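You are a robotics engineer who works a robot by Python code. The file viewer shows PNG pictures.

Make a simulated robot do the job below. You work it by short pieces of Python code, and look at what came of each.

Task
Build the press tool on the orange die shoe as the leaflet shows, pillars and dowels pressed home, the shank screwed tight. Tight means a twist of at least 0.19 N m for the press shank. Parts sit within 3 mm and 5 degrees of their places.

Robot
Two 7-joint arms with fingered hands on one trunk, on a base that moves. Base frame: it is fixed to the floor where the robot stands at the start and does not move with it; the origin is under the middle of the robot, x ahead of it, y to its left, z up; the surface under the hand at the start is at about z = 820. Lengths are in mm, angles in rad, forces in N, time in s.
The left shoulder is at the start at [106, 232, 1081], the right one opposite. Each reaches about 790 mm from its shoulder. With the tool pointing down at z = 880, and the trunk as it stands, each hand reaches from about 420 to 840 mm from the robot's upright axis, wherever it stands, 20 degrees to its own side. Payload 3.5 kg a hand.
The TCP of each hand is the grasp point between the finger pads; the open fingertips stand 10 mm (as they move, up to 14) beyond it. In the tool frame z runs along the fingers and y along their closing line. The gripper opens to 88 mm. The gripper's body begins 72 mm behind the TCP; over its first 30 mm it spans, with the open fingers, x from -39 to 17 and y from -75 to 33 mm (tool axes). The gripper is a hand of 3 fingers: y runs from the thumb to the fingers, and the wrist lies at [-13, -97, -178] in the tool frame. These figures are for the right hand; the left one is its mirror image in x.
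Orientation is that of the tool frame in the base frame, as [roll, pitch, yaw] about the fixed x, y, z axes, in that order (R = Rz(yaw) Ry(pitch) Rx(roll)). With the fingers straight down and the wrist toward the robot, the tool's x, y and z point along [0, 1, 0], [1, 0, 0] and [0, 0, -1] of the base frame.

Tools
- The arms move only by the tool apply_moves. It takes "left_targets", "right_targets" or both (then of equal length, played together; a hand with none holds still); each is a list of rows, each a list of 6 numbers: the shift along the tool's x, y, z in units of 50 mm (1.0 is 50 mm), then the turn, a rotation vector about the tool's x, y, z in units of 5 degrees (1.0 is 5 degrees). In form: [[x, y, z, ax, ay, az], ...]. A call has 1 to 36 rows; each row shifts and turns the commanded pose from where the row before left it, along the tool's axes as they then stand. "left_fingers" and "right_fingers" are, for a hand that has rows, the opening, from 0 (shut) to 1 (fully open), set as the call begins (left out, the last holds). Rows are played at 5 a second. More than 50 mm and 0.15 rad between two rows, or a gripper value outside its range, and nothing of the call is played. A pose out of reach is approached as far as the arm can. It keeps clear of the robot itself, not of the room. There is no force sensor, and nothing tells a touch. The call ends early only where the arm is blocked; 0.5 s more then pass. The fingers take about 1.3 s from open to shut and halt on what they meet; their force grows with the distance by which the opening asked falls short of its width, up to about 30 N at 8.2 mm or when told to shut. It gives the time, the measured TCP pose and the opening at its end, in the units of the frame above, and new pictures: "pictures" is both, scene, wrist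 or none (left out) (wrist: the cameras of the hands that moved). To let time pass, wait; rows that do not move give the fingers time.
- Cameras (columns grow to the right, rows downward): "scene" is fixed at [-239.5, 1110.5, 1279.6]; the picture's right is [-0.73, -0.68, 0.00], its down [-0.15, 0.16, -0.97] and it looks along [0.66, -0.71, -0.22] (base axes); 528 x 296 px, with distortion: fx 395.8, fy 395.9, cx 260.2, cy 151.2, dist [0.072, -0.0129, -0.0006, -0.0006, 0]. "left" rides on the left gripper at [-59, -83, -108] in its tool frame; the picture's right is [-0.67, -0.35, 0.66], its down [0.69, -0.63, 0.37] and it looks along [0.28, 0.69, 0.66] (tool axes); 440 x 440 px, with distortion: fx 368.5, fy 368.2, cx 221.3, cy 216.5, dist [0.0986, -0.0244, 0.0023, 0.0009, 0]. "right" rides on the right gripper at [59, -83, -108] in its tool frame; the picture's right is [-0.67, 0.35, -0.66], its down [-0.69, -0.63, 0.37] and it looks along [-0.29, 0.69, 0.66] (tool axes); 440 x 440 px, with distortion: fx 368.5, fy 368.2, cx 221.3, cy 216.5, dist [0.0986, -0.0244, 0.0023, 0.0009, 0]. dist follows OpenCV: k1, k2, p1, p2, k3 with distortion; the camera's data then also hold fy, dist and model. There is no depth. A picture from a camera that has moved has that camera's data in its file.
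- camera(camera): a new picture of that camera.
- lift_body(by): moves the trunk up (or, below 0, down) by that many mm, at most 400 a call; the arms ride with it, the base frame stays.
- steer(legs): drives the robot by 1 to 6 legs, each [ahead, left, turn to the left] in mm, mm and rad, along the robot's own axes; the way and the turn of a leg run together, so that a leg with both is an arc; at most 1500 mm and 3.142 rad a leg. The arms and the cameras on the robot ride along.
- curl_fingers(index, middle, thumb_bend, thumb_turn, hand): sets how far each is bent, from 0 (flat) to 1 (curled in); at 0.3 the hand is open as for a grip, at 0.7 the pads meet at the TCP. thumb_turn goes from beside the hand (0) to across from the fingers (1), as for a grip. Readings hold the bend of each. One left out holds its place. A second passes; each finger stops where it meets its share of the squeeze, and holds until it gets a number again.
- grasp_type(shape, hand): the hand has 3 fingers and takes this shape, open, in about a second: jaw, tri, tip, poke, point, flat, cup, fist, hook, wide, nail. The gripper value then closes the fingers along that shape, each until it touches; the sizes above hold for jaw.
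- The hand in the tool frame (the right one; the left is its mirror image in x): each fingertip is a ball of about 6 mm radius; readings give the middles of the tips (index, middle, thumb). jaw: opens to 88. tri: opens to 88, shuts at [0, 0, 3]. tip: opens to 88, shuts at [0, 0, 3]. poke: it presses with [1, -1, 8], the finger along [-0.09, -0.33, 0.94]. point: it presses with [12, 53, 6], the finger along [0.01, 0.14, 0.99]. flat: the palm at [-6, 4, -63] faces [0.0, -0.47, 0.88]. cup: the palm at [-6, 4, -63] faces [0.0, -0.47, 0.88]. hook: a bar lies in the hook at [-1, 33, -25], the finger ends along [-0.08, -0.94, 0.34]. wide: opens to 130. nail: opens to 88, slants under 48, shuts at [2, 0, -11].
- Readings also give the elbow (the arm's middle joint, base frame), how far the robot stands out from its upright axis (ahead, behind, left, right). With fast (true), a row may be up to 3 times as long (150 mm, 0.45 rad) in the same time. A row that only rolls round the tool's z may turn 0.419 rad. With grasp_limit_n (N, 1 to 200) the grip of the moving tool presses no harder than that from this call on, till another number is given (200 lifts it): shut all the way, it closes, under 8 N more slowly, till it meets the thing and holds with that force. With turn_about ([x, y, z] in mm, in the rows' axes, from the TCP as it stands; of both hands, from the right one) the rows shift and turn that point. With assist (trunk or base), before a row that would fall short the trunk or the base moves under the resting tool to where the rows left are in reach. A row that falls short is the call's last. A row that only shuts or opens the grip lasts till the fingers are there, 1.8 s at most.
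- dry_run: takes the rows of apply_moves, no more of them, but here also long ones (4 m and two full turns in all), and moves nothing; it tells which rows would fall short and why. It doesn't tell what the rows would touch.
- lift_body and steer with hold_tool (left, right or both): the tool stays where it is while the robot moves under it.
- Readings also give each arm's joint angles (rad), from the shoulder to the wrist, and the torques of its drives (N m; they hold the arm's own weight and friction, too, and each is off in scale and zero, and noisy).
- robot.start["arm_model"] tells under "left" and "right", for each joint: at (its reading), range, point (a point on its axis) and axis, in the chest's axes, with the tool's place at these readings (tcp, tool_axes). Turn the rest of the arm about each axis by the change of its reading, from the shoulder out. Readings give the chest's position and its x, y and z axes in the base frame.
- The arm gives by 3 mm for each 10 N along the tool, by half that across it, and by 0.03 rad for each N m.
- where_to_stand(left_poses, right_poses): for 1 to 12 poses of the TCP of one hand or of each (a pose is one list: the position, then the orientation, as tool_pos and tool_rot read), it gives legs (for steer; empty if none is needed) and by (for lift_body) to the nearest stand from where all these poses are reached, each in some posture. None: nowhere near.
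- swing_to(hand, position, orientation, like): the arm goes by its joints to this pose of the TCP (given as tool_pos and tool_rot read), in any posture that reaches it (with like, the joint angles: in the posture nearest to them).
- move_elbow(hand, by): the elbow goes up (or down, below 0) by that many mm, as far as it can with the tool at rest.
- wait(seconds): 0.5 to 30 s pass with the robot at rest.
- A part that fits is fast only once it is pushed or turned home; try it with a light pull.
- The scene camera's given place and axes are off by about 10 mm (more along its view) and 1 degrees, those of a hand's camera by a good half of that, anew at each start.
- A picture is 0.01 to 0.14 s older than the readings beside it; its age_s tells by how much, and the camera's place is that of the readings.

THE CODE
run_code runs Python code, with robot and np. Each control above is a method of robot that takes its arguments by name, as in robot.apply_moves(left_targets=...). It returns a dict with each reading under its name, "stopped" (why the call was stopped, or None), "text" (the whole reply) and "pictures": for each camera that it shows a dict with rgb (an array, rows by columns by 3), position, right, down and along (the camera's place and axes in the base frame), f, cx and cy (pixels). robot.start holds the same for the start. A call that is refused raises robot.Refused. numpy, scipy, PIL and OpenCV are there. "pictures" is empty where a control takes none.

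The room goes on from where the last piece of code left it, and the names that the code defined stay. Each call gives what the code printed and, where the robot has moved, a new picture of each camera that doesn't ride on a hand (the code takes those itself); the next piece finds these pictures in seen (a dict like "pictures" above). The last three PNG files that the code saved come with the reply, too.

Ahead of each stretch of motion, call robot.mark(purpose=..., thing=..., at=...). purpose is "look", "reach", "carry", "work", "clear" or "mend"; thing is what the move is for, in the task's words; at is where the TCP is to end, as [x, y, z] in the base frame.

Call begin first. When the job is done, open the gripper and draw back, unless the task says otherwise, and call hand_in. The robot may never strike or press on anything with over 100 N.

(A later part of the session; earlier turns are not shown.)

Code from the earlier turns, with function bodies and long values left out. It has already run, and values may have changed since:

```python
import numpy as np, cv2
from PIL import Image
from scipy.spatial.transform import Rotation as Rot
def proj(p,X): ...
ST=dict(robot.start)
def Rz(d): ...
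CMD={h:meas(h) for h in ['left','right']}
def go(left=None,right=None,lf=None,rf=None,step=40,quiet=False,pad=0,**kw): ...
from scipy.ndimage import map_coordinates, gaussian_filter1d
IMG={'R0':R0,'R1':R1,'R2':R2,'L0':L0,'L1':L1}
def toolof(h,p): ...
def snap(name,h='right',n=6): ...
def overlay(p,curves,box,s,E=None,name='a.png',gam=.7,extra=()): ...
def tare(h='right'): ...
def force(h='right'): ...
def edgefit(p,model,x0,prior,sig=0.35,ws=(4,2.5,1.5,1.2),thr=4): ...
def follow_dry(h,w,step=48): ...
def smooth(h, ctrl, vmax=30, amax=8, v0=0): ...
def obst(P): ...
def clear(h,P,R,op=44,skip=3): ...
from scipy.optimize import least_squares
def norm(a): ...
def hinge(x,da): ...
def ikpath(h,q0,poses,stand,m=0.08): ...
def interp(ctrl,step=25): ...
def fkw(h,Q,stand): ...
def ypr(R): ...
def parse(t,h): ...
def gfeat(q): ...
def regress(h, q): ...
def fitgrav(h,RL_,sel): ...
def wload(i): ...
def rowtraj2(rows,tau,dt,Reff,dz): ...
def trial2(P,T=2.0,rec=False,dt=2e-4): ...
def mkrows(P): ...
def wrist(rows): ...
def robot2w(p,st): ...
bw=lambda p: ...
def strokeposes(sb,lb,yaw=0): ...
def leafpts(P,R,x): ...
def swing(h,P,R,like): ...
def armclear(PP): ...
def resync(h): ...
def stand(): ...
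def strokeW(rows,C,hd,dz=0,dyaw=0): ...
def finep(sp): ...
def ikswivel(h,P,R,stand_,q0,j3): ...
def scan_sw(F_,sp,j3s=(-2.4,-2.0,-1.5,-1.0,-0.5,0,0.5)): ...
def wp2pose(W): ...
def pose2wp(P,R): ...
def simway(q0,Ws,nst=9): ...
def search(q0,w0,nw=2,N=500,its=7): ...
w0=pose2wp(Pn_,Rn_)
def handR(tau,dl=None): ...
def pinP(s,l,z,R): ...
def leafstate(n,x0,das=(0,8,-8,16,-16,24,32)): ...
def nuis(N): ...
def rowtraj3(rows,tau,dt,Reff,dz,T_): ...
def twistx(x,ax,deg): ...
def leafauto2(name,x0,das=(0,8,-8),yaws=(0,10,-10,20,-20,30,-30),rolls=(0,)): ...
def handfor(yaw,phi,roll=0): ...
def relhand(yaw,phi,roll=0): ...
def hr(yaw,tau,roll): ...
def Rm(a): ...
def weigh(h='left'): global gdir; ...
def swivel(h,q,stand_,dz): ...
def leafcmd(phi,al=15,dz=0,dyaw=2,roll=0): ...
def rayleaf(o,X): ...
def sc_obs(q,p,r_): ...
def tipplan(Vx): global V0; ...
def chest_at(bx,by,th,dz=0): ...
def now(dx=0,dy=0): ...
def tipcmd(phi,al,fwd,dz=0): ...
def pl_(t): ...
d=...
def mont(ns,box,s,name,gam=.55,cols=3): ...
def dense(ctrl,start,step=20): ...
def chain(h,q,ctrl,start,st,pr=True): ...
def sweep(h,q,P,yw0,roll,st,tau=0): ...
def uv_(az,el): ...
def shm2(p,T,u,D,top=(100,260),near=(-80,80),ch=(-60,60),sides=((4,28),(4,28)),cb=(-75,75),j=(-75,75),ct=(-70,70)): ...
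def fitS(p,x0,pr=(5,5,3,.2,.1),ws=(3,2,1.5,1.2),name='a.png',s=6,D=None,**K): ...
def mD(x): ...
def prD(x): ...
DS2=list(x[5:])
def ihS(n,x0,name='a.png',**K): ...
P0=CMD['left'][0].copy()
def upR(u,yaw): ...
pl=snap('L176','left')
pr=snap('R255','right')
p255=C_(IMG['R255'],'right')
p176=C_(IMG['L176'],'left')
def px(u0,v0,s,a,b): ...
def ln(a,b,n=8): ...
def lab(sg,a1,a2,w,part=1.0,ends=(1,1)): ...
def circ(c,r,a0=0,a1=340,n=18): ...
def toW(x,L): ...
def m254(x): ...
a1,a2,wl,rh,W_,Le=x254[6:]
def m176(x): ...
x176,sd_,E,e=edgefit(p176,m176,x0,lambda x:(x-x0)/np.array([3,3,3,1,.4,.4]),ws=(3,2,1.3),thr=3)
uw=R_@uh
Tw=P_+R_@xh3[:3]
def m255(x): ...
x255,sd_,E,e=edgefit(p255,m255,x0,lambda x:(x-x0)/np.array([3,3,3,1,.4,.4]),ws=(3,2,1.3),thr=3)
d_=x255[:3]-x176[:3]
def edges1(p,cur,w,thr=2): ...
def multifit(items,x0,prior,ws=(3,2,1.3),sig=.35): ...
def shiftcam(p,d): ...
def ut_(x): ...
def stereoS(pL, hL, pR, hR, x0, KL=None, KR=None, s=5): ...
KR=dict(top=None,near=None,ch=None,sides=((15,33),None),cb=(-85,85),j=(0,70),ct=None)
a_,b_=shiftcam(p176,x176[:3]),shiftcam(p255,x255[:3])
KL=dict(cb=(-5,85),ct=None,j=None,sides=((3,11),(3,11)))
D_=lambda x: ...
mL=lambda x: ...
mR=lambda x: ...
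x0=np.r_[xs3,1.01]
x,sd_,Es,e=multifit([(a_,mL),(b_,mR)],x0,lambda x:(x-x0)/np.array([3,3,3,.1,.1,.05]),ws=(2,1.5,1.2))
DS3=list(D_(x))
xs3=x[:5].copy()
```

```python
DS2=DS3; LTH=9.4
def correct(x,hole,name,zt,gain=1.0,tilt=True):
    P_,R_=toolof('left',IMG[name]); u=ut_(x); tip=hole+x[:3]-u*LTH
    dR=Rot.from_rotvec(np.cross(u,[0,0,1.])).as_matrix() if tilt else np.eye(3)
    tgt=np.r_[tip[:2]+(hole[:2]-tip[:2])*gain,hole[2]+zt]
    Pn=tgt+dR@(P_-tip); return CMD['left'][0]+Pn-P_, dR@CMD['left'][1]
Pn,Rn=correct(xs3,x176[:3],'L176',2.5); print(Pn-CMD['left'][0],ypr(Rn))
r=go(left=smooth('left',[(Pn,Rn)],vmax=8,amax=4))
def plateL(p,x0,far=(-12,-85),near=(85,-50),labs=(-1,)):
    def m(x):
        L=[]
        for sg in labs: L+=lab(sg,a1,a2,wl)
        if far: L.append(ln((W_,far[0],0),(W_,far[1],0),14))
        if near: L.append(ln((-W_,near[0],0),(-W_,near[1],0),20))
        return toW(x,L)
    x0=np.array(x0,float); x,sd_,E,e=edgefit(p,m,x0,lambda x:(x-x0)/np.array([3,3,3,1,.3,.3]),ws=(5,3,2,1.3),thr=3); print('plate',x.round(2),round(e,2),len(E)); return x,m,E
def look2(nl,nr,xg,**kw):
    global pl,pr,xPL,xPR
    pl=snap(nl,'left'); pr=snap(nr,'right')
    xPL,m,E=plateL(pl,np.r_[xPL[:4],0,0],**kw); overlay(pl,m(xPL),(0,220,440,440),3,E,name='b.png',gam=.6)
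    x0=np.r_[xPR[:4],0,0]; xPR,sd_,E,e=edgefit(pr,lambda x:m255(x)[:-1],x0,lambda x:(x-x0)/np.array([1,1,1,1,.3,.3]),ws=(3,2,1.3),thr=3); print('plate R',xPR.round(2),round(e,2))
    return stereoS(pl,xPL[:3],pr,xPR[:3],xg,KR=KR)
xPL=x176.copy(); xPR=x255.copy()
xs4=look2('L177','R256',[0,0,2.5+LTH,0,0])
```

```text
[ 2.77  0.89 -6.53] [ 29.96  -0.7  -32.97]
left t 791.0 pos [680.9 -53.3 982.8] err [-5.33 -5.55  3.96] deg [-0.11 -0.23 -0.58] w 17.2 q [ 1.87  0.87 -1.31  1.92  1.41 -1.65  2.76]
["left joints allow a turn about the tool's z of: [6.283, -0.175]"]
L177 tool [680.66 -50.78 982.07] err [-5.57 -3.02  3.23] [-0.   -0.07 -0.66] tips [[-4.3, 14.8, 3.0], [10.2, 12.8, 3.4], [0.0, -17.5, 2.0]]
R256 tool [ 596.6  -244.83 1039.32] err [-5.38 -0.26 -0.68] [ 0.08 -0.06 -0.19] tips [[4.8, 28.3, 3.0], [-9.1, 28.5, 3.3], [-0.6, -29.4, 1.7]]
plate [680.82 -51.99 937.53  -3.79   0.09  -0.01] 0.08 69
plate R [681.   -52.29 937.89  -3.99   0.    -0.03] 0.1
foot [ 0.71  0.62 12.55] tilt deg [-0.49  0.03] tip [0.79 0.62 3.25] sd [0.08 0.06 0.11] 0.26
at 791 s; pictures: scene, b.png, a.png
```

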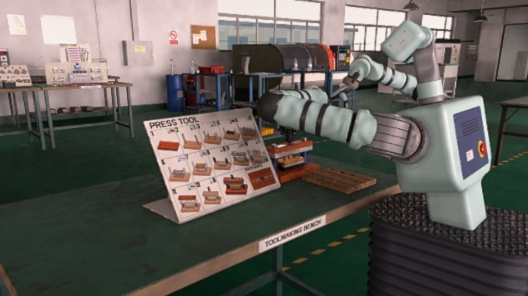

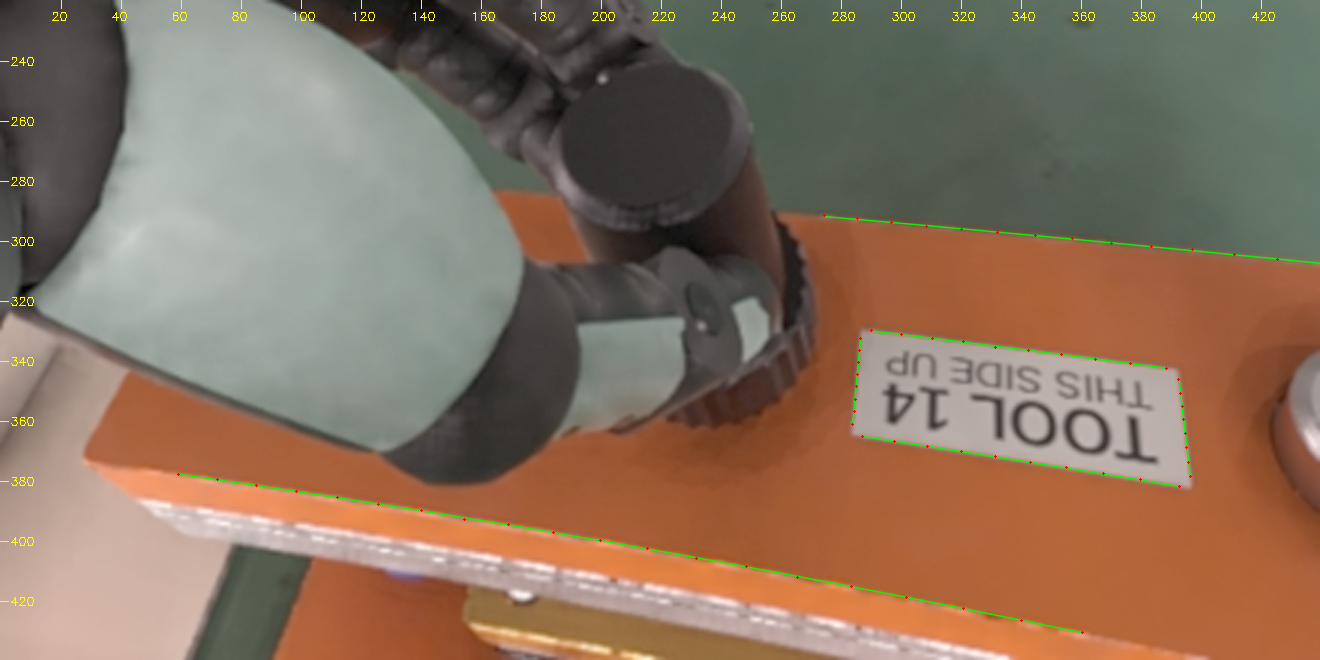

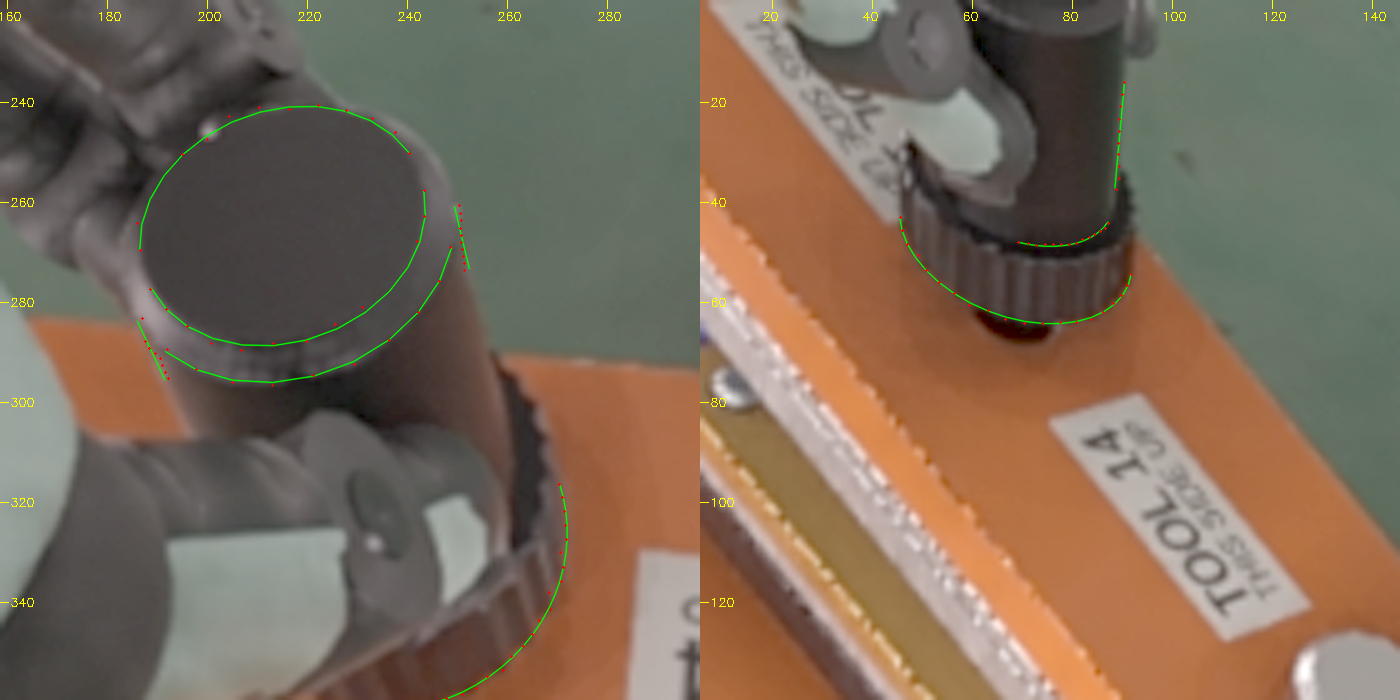

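```python
tare('left'); w0=weigh(); print(w0)
P0=CMD['left'][0].copy(); d=np.array([-0.8,-0.6,0])
r=go(left=[(P0+d+[0,0,-2],None,60),(P0+d+[0,0,-4.5],None,60),(P0+d+[0,0,-6.5],None,60)])
force('left'); print(weigh())
xs5=look2('L178','R257',[0,0,-3+LTH,0,0])
```

```text
Traceback (most recent call last):
  File "code570", line 1, in <module>
    tare('left'); w0=weigh(); print(w0)
                     ~~~~~^^
  File "code516", line 6, in weigh
    return round(float((a/sd**2)@res_/((a/sd**2)@a)),1),round(float(1/np.sqrt((a/sd**2)@a)),1)
                          ~~^^~
TypeError: unsupported operand type(s) for ** or pow(): 'tuple' and 'int'
at 791 s; pictures: none, as the robot has not moved
```

```python
sd=np.array([.5,.4,.3,.3,.12,.12,.08])*0.5
tare('left'); w0=weigh(); print(w0)
P0=CMD['left'][0].copy(); d=np.array([-0.8,-0.6,0])
r=go(left=[(P0+d+[0,0,-2],None,60),(P0+d+[0,0,-4.5],None,60),(P0+d+[0,0,-6.5],None,60)])
force('left'); print(weigh())
xs5=look2('L178','R257',[0,0,-3+LTH,0,0])
```

```text
(2.1, 0.2)
left t 791.8 pos [680.1 -51.4 976.7] err [-5.33 -3.05  4.36] deg [-0.07 -0.31 -0.57] w 17.2 q [ 1.86  0.87 -1.32  1.93  1.39 -1.65  2.77]
["left joints allow a turn about the tool's z of: [6.283, -0.175]"]
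force on thing ~ [-0.4  1.2 -1.5] dtau [-1.53  0.66 -0.51 -0.08  0.27  0.01 -0.13]
(0.4, 0.2)
L178 tool [679.64 -51.85 976.92] err [-5.79 -3.5   4.57] [-0.14 -0.16 -0.64] tips [[-6.5, 13.9, 3.5], [10.2, 12.8, 3.4], [0.0, -17.5, 2.0]]
R257 tool [ 596.61 -245.27 1039.32] err [-5.37 -0.7  -0.68] [ 0.11 -0.06 -0.19] tips [[4.8, 28.3, 3.0], [-9.1, 28.5, 3.3], [-0.6, -29.4, 1.7]]
plate [680.37 -52.72 937.94  -3.77  -0.16  -0.16] 0.08 68
plate R [680.7  -52.33 938.28  -4.2   -0.1   -0.06] 0.11
foot [0.19 0.06 6.9 ] tilt deg [-0.4   0.21] tip [ 0.25  0.03 -2.4 ] sd [0.08 0.06 0.12] 0.29
at 792 s; pictures: scene, b.png, a.png
```

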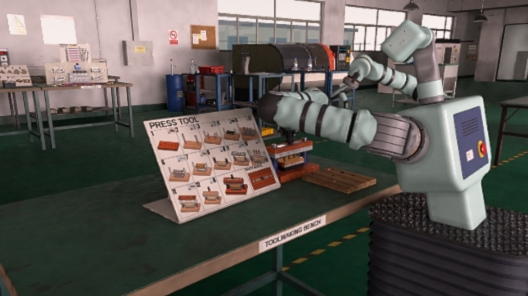

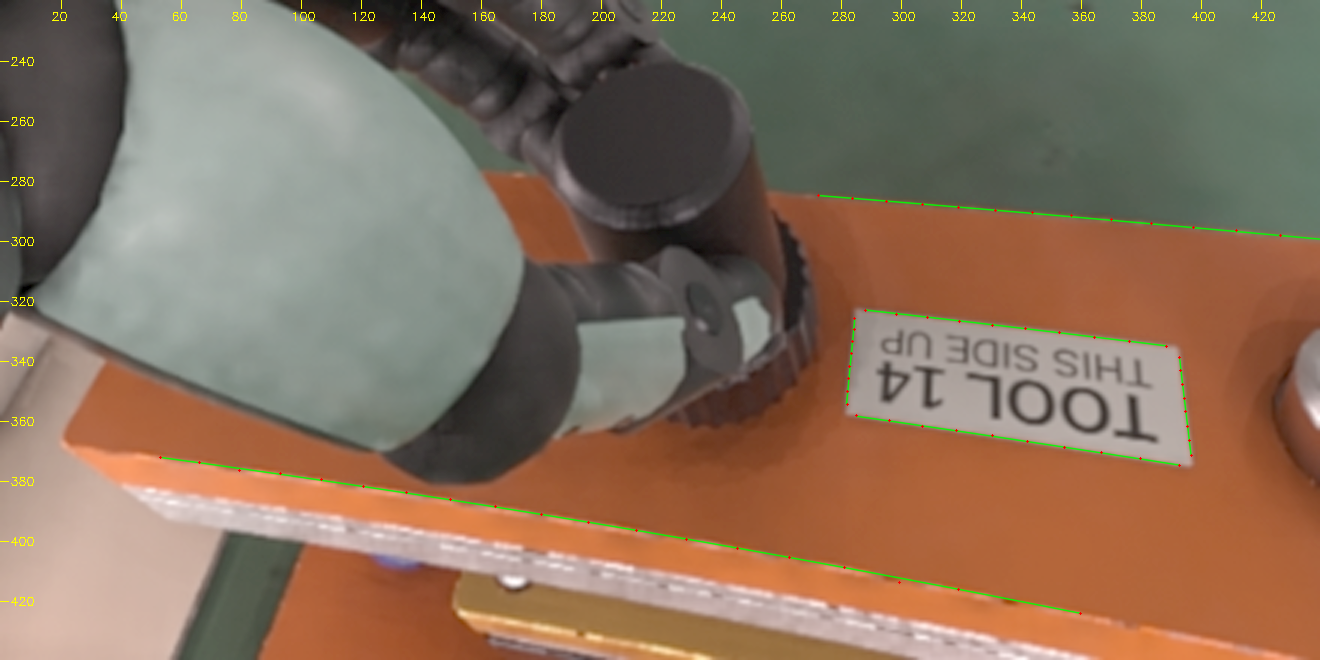

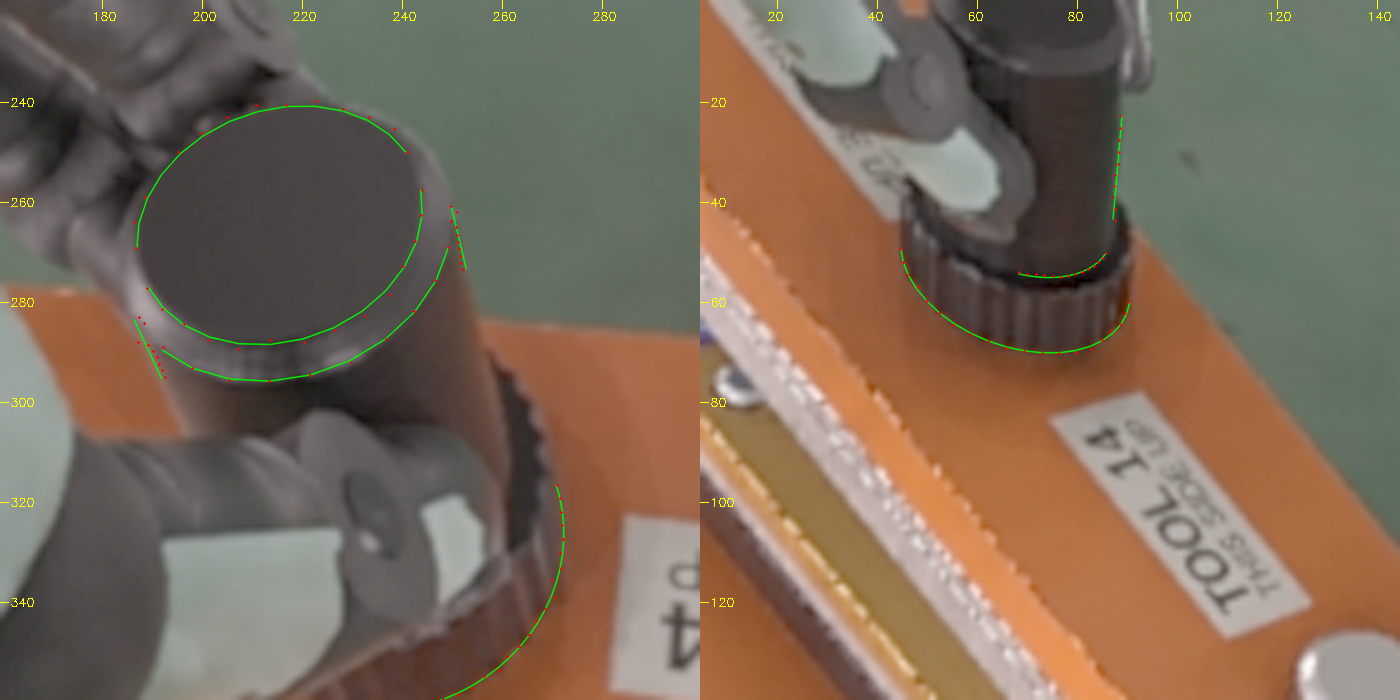

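```python
def turnpath(C,off,deg,dz,vmax=8,amax=4,dxy=(0,0)):
    # turn the commanded pose about the upright through C (true), degrees per row up to vmax
    P0,R0=CMD['left']; L=abs(deg); n=1
    while True:
        v=np.minimum(np.minimum(amax*np.arange(1,n+1),amax*np.arange(n,0,-1)),vmax)
        if v.sum()>=L: break
        n+=1
    f=np.cumsum(v)/v.sum(); Cc=np.array(C)-off
    return [(Cc+Rz(deg*k)@(P0-Cc)+np.array([dxy[0],dxy[1],dz])*k,Rz(deg*k)@R0,60) for k in f]
P_,R_=toolof('left',IMG['L178']); off=P_-CMD['left'][0]
robot.mark(purpose='work',thing='press shank',at=P_.round(1).tolist())
w=turnpath(xPL[:3],off,-30,-1.2,vmax=7,amax=3.5)
r=go(left=w); force('left'); print(weigh())
pl=snap('L179','left'); Image.fromarray(cv2.resize(pl['rgb'],None,fx=2,fy=2,interpolation=cv2.INTER_CUBIC)).save('c.png')
xs6=look2('L179','R258',xs5,near=(60,-50))
```

```text
left t 793.3 pos [680.9 -52.7 976.4] err [-5.06 -4.59  5.26] deg [ 0.24 -0.49 -0.44] w 18.0 q [ 1.71  0.98 -1.19  1.85  1.42 -1.13  1.9 ]
["left joints allow a turn about the tool's z of: [0.698, -1.571]"]
force on thing ~ [-4.2  1.4 -1.8] dtau [-3.09  0.65 -0.96  0.86  0.81  0.28 -0.1 ]
(-2.0, 0.2)
L179 tool [678.34 -52.54 975.97] err [-7.63 -4.44  4.83] [ 0.37 -0.31 -0.61] tips [[-2.8, 14.5, 3.4], [7.6, 12.8, 3.1], [-0.9, -17.5, 1.6]]
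L179 tool [678.34 -52.54 975.97] err [-7.63 -4.44  4.83] [ 0.37 -0.31 -0.61] tips [[-2.8, 14.5, 3.4], [7.6, 12.8, 3.1], [-0.9, -17.5, 1.6]]
R258 tool [ 596.31 -244.83 1039.32] err [-5.67 -0.26 -0.68] [ 0.08 -0.07 -0.2 ] tips [[4.8, 28.3, 3.0], [-9.1, 28.5, 3.3], [-0.6, -29.4, 1.7]]
plate [678.38 -53.59 937.54  -3.74  -0.03   0.04] 0.05 66
plate R [680.62 -52.33 938.32  -4.16  -0.13   0.05] 0.08
foot [0.18 0.06 6.65] tilt deg [-0.25  0.51] tip [ 0.22 -0.02 -2.65] sd [0.06 0.07 0.09] 0.26
at 793 s; pictures: scene, c.png, b.png, a.png
```

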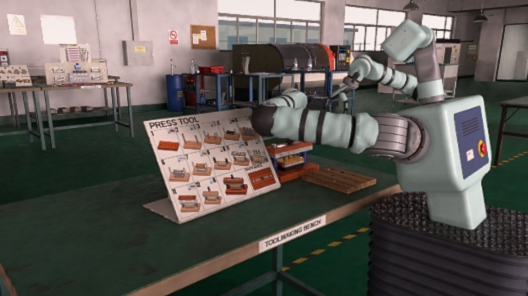

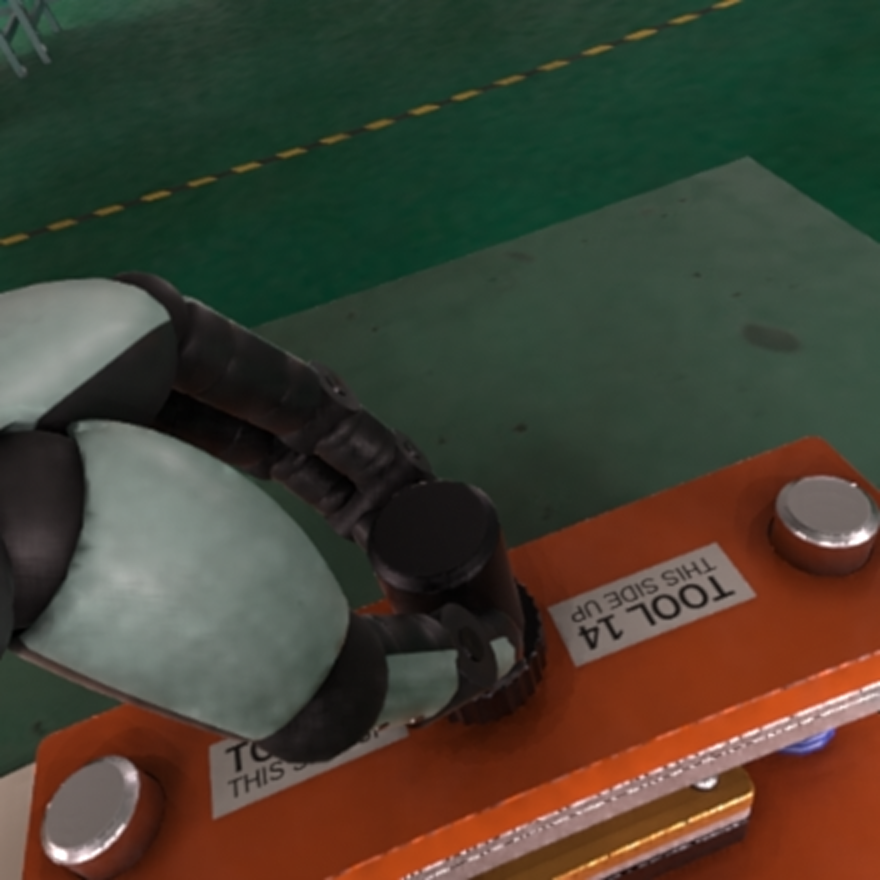

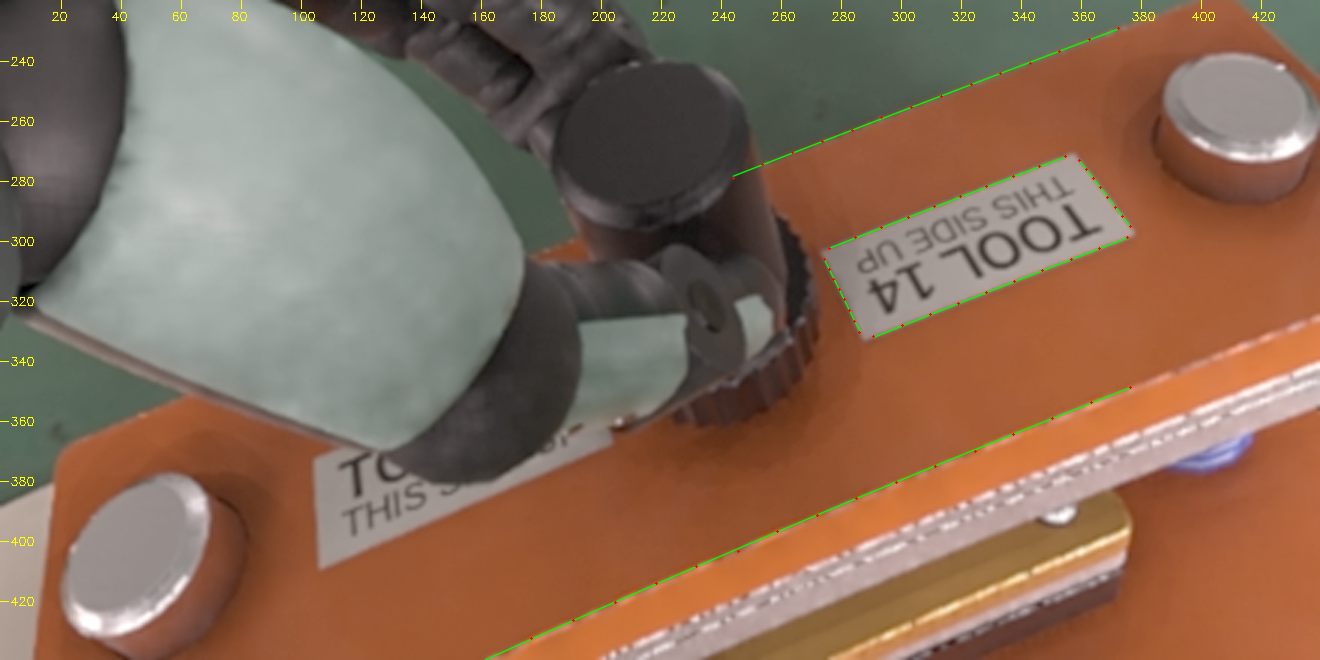

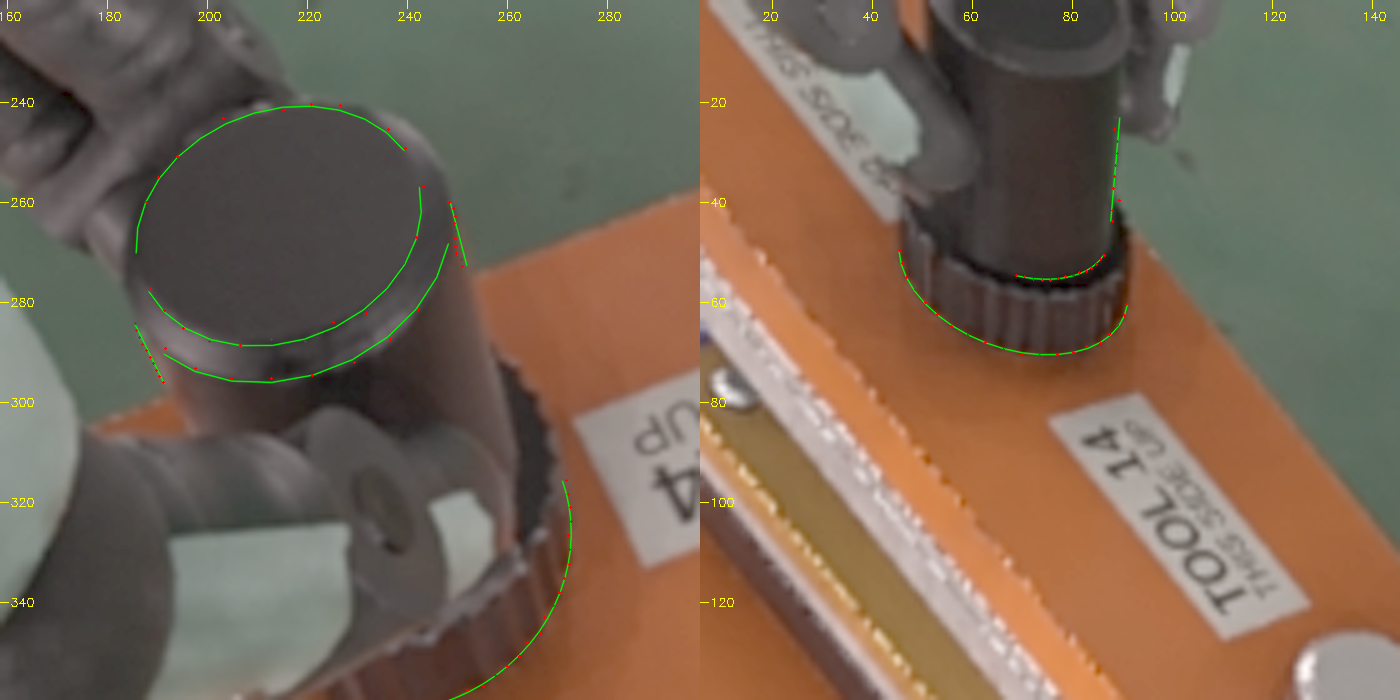

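```python
P_,R_=toolof('left',IMG['L179']); off=P_-CMD['left'][0]
w=turnpath(xPL[:3],off,-33,0.2,vmax=7.5,amax=3.8)
print([clear('left',a[0]+off,a[1],44,3) for a in w[-2:]]); print(follow_dry('left',w))
r=go(left=w); force('left'); print(weigh())
pl=snap('L180','left'); Image.fromarray(cv2.resize(pl['rgb'],None,fx=2,fy=2,interpolation=cv2.INTER_CUBIC)).save('c.png')
xs7=look2('L180','R259',xs6,near=(70,-70),far=(-22,-95))
```

```text
[(28, 'tool', 4), (28, 'tool', 4)]
(6, 'every row is in reach\nleft fingertips at the last pose, as now bent (base frame): [[690.0, -63.0, 974.0], [695.0, -55.0, 968.0], [666.0, -44.0, 973.0]]')
left t 794.9 pos [681.1 -53.2 976. ] err [-5.44 -4.95  4.66] deg [-0.49 -0.25 -0.5 ] w 18.2 q [ 1.6   0.9  -1.02  1.52  2.06 -1.08  0.8 ]
["left joints allow a turn about the tool's z of: [1.396, -1.92]"]
force on thing ~ [-3.1  0.5 -2.9] dtau [-2.57  0.65 -2.31  1.05  0.46 -0.15 -0.17]
(-4.7, 0.2)
L180 tool [680.41 -52.1  976.52] err [-6.13 -3.85  5.18] [-0.18 -0.24 -0.55] tips [[-2.8, 14.5, 3.4], [9.3, 13.8, 3.6], [-0.1, -16.5, 2.5]]
L180 tool [680.41 -52.1  976.52] err [-6.13 -3.85  5.18] [-0.18 -0.24 -0.55] tips [[-2.8, 14.5, 3.4], [9.3, 13.8, 3.6], [-0.1, -16.5, 2.5]]
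R259 tool [ 596.19 -244.82 1039.46] err [-5.79 -0.25 -0.54] [ 0.08 -0.1  -0.18] tips [[4.8, 28.3, 3.0], [-9.1, 28.5, 3.3], [-0.6, -29.4, 1.7]]
plate [680.37 -53.2  937.89  -3.67  -0.1    0.25] 0.08 58
plate R [680.65 -52.2  938.16  -3.99  -0.09   0.06] 0.12
foot [ 0.14 -0.14  6.56] tilt deg [0.09 0.61] tip [ 0.13 -0.24 -2.74] sd [0.05 0.08 0.08] 0.24
at 795 s; pictures: scene, c.png, b.png, a.png
```

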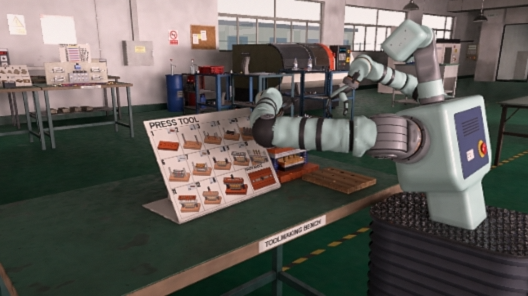

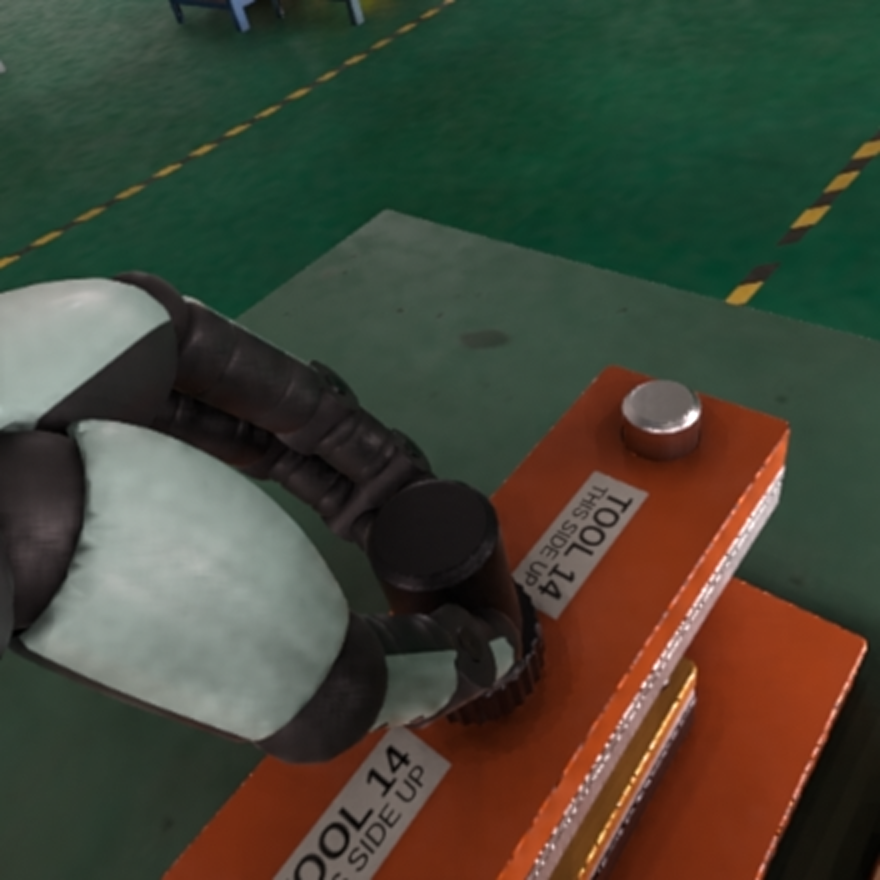

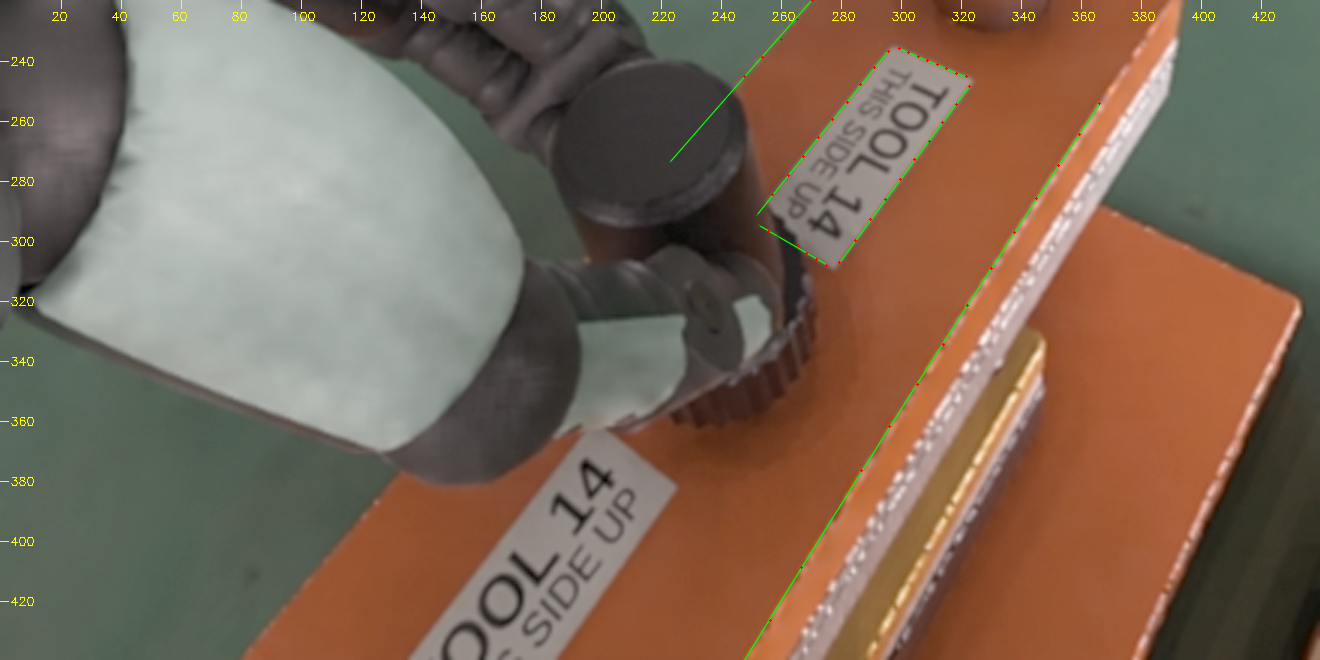

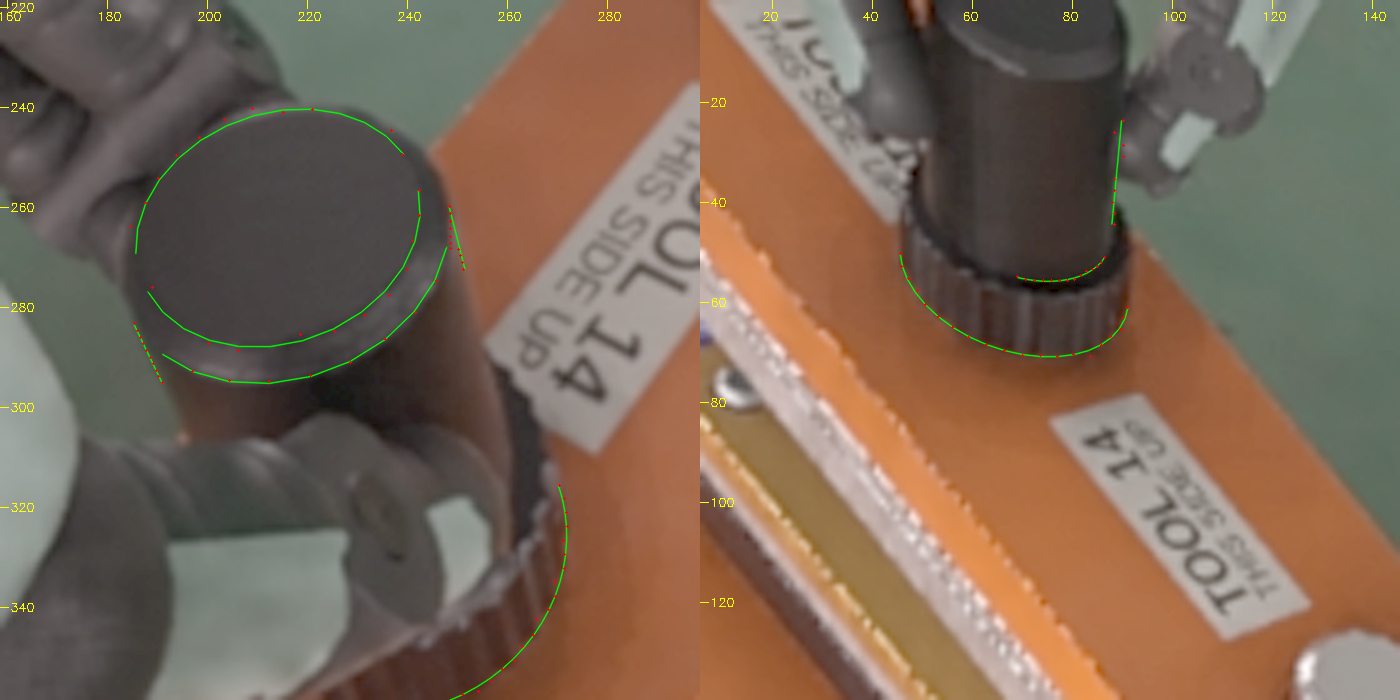

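```python
P0=CMD['left'][0].copy()
r=go(left=[(P0+[0,0,1.2],None,60),(P0+[0,0,1.2],None,60),(P0+[0,0,1.2],None,60)],lf=0.45)
pl=snap('L181','left'); Image.fromarray(cv2.resize(pl['rgb'],None,fx=2,fy=2,interpolation=cv2.INTER_CUBIC)).save('c.png')
xs8=look2('L181','R260',xs7,near=(70,-70),far=(-45,-95)); print(weigh())
```

```text
left t 795.9 pos [680.9 -51.  975.5] err [-5.64 -2.75  2.96] deg [-0.12 -0.21 -0.6 ] w 33.6 q [ 1.6   0.9  -1.02  1.52  2.06 -1.09  0.8 ]
["left joints allow a turn about the tool's z of: [1.396, -1.92]"]
L181 tool [679.32 -50.64 975.44] err [-7.22 -2.4   2.89] [-0.28 -0.17 -0.6 ] tips [[-4.8, 24.4, 3.1], [9.2, 22.9, 2.7], [0.0, -24.9, 1.9]]
L181 tool [679.32 -50.64 975.44] err [-7.22 -2.4   2.89] [-0.28 -0.17 -0.6 ] tips [[-4.8, 24.4, 3.1], [9.2, 22.9, 2.7], [0.0, -24.9, 1.9]]
R260 tool [ 596.36 -244.45 1039.65] err [-5.62  0.12 -0.35] [ 0.07 -0.09 -0.19] tips [[4.8, 28.3, 3.0], [-9.1, 28.5, 3.3], [-0.6, -29.4, 1.7]]
plate [679.41 -52.95 937.84  -3.6   -0.09  -0.  ] 0.09 62
plate R [680.85 -51.98 937.91  -3.96  -0.    -0.06] 0.09
foot [ 0.28 -0.19  6.44] tilt deg [-0.18  1.  ] tip [ 0.31 -0.35 -2.86] sd [0.06 0.09 0.08] 0.28
(-0.2, 0.2)
at 796 s; pictures: scene, c.png, b.png, a.png
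```

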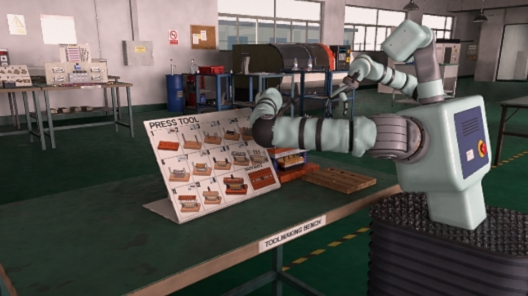

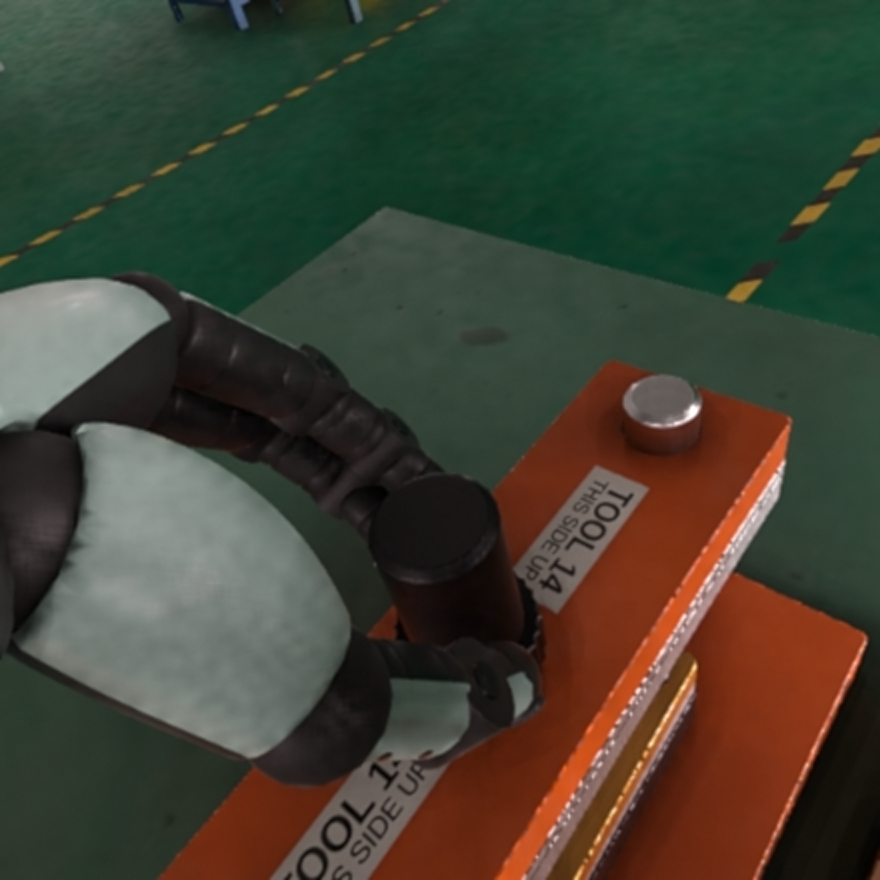

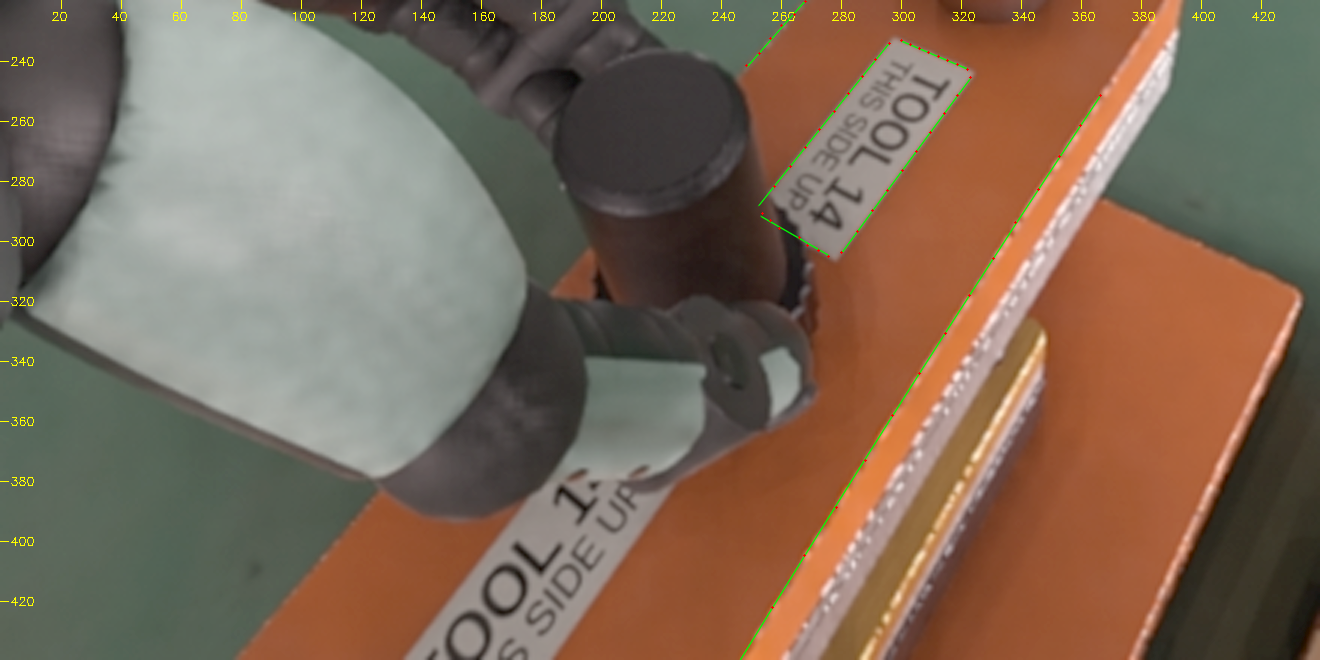

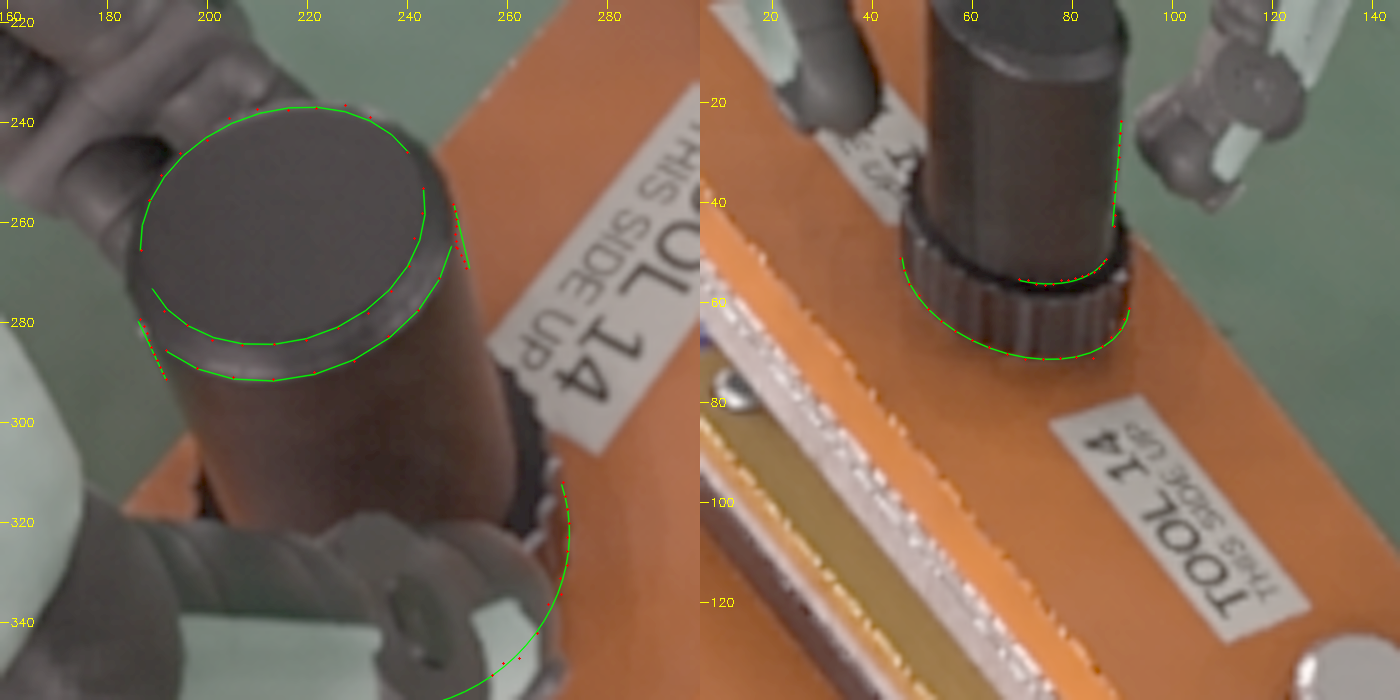

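```python
HOLE=np.array([679.8,-53.0,937.8]); OFF=np.array([-6,-3.3,3.0]); AXT=np.array([1.7,0.0,0])
def topP(yaw,z,off=None):
    R_=hr(yaw,0,0); return np.r_[HOLE[:2],z]-R_@AXT-(OFF if off is None else off),R_
def segd(A,B,f,n=12): return f(np.linspace(A,B,n)).min()
leafd=lambda X:obst(X)['leaflet']
q0=np.array(ST['left_joint angles']); st=now()
def report(q,yaws,z=978,pr=True):
    for yw in yaws:
        P_,R_=topP(yw,z,np.zeros(3)); o=ikpath('left',q,[(P_,R_)],st)[0]; dq=abs(o[0]-q).max(); q=o[0]; PP=o[2]
        if pr and yw%20==0: print(yw,q.round(2),'e',round(o[1],1),'dq',round(dq,2),'elb',PP[3].round(),'leaf: forearm',round(segd(PP[3],PP[5],leafd)),'hand',clear('left',P_,R_,44,3))
    return q
ra=chain('left',q0,[(topP(0,978,np.zeros(3))[0],hr(0,0,-10)),topP(30,978,np.zeros(3))],CMD['left'],st)
q=report(ra[-1][0],range(30,81,5)); print(); q=report(q,range(75,-141,-5)); print(); q=report(q,range(-135,81,5))
```

```text
[680. -55. 978.] [  0.   0. -10.] q [ 1.98  0.83 -1.4   1.7   1.65 -1.45  1.89] e 0.0 elb [ 477.  256. 1158.]
[681. -54. 978.] [30.  0.  0.] q [ 2.21  0.58 -1.64  1.46  1.99 -1.86  2.44] e 0.0 elb [ 476.  168. 1199.]
40 [ 2.25  0.51 -1.71  1.37  2.12 -1.93  2.59] e 0.0 dq 0.07 elb [ 473.  147. 1205.] leaf: forearm 241 hand (33, 'tool', 5)
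60 [ 2.31  0.38 -1.84  1.15  2.4  -2.07  2.85] e 0.0 dq 0.08 elb [ 465.  104. 1207.] leaf: forearm 249 hand (33, 'tool', 5)
80 [ 2.36  0.21 -2.07  0.87  2.78 -2.19  2.92] e 40.1 dq 0.11 elb [ 453.   58. 1202.] leaf: forearm 254 hand (33, 'tool', 5)

60 [ 2.4   0.34 -2.02  1.15  2.48 -1.9   2.74] e 0.0 dq 0.08 elb [ 451.   89. 1227.] leaf: forearm 258 hand (33, 'tool', 5)
40 [ 2.38  0.48 -1.91  1.37  2.19 -1.72  2.49] e 0.0 dq 0.07 elb [ 456.  130. 1234.] leaf: forearm 252 hand (33, 'tool', 5)
20 [ 2.31  0.62 -1.8   1.53  1.94 -1.57  2.21] e 0.0 dq 0.08 elb [ 463.  174. 1227.] leaf: forearm 240 hand (33, 'tool', 5)
0 [ 2.22  0.74 -1.69  1.63  1.77 -1.4   1.85] e 0.0 dq 0.1 elb [ 467.  215. 1210.] leaf: forearm 222 hand (33, 'tool', 5)
-20 [ 2.11  0.83 -1.57  1.66  1.72 -1.23  1.4 ] e 0.0 dq 0.12 elb [ 469.  248. 1187.] leaf: forearm 200 hand (33, 'tool', 5)
-40 [ 1.99  0.87 -1.45  1.62  1.83 -1.11  0.87] e 0.0 dq 0.14 elb [ 472.  268. 1162.] leaf: forearm 172 hand (33, 'tool', 5)
-60 [ 1.89  0.86 -1.31  1.51  2.07 -1.14  0.33] e 0.0 dq 0.13 elb [ 477.  272. 1136.] leaf: forearm 142 hand (33, 'tool', 5)
-80 [ 1.82  0.78 -1.19  1.33  2.33 -1.33 -0.12] e 0.0 dq 0.1 elb [ 486.  257. 1113.] leaf: forearm 115 hand (33, 'tool', 5)
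-100 [ 1.81  0.67 -1.12  1.1   2.57 -1.63 -0.44] e 0.0 dq 0.08 elb [ 495.  226. 1103.] leaf: forearm 97 hand (33, 'tool', 5)
-120 [ 1.84  0.51 -1.08  0.8   2.78 -2.01 -0.66] e 0.0 dq 0.11 elb [ 500.  178. 1102.] leaf: forearm 92 hand (33, 'tool', 5)
-140 [ 1.81  0.29 -0.62  0.55  2.78 -2.68 -0.53] e 9.7 dq 0.19 elb [ 498.  123. 1085.] leaf: forearm 101 hand (33, 'tool', 5)

-120 [ 1.75  0.43 -0.75  0.8   2.59 -2.21 -0.5 ] e 0.0 dq 0.1 elb [ 502.  167. 1074.] leaf: forearm 89 hand (33, 'tool', 5)
-100 [ 1.65  0.55 -0.75  1.09  2.36 -1.89 -0.26] e 0.0 dq 0.07 elb [ 499.  211. 1056.] leaf: forearm 95 hand (33, 'tool', 5)
-80 [ 1.61  0.65 -0.79  1.32  2.13 -1.65  0.06] e 0.0 dq 0.09 elb [ 492.  241. 1052.] leaf: forearm 115 hand (33, 'tool', 5)
-60 [ 1.62  0.72 -0.86  1.5   1.9  -1.52  0.47] e 0.0 dq 0.11 elb [ 488.  260. 1060.] leaf: forearm 142 hand (33, 'tool', 5)
-40 [ 1.68  0.76 -0.97  1.61  1.71 -1.52  0.95] e 0.0 dq 0.12 elb [ 487.  264. 1078.] leaf: forearm 170 hand (33, 'tool', 5)
-20 [ 1.77  0.75 -1.09  1.66  1.63 -1.64  1.44] e 0.0 dq 0.12 elb [ 489.  253. 1100.] leaf: forearm 191 hand (33, 'tool', 5)
0 [ 1.88  0.7  -1.22  1.63  1.68 -1.83  1.91] e 0.0 dq 0.11 elb [ 492.  229. 1124.] leaf: forearm 207 hand (33, 'tool', 5)
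20 [ 2.    0.62 -1.35  1.53  1.84 -2.01  2.33] e 0.0 dq 0.1 elb [ 491.  196. 1150.] leaf: forearm 219 hand (33, 'tool', 5)
40 [ 2.11  0.52 -1.5   1.37  2.07 -2.14  2.68] e 0.0 dq 0.08 elb [ 486.  157. 1172.] leaf: forearm 230 hand (33, 'tool', 5)
60 [ 2.24  0.39 -1.72  1.15  2.37 -2.18  2.92] e 0.0 dq 0.1 elb [ 473.  112. 1193.] leaf: forearm 243 hand (33, 'tool', 5)
80 [ 2.36  0.21 -2.07  0.87  2.78 -2.19  2.92] e 40.1 dq 0.11 elb [ 453.   58. 1202.] leaf: forearm 254 hand (33, 'tool', 5)
at 796 s; pictures: none, as the robot has not moved
```

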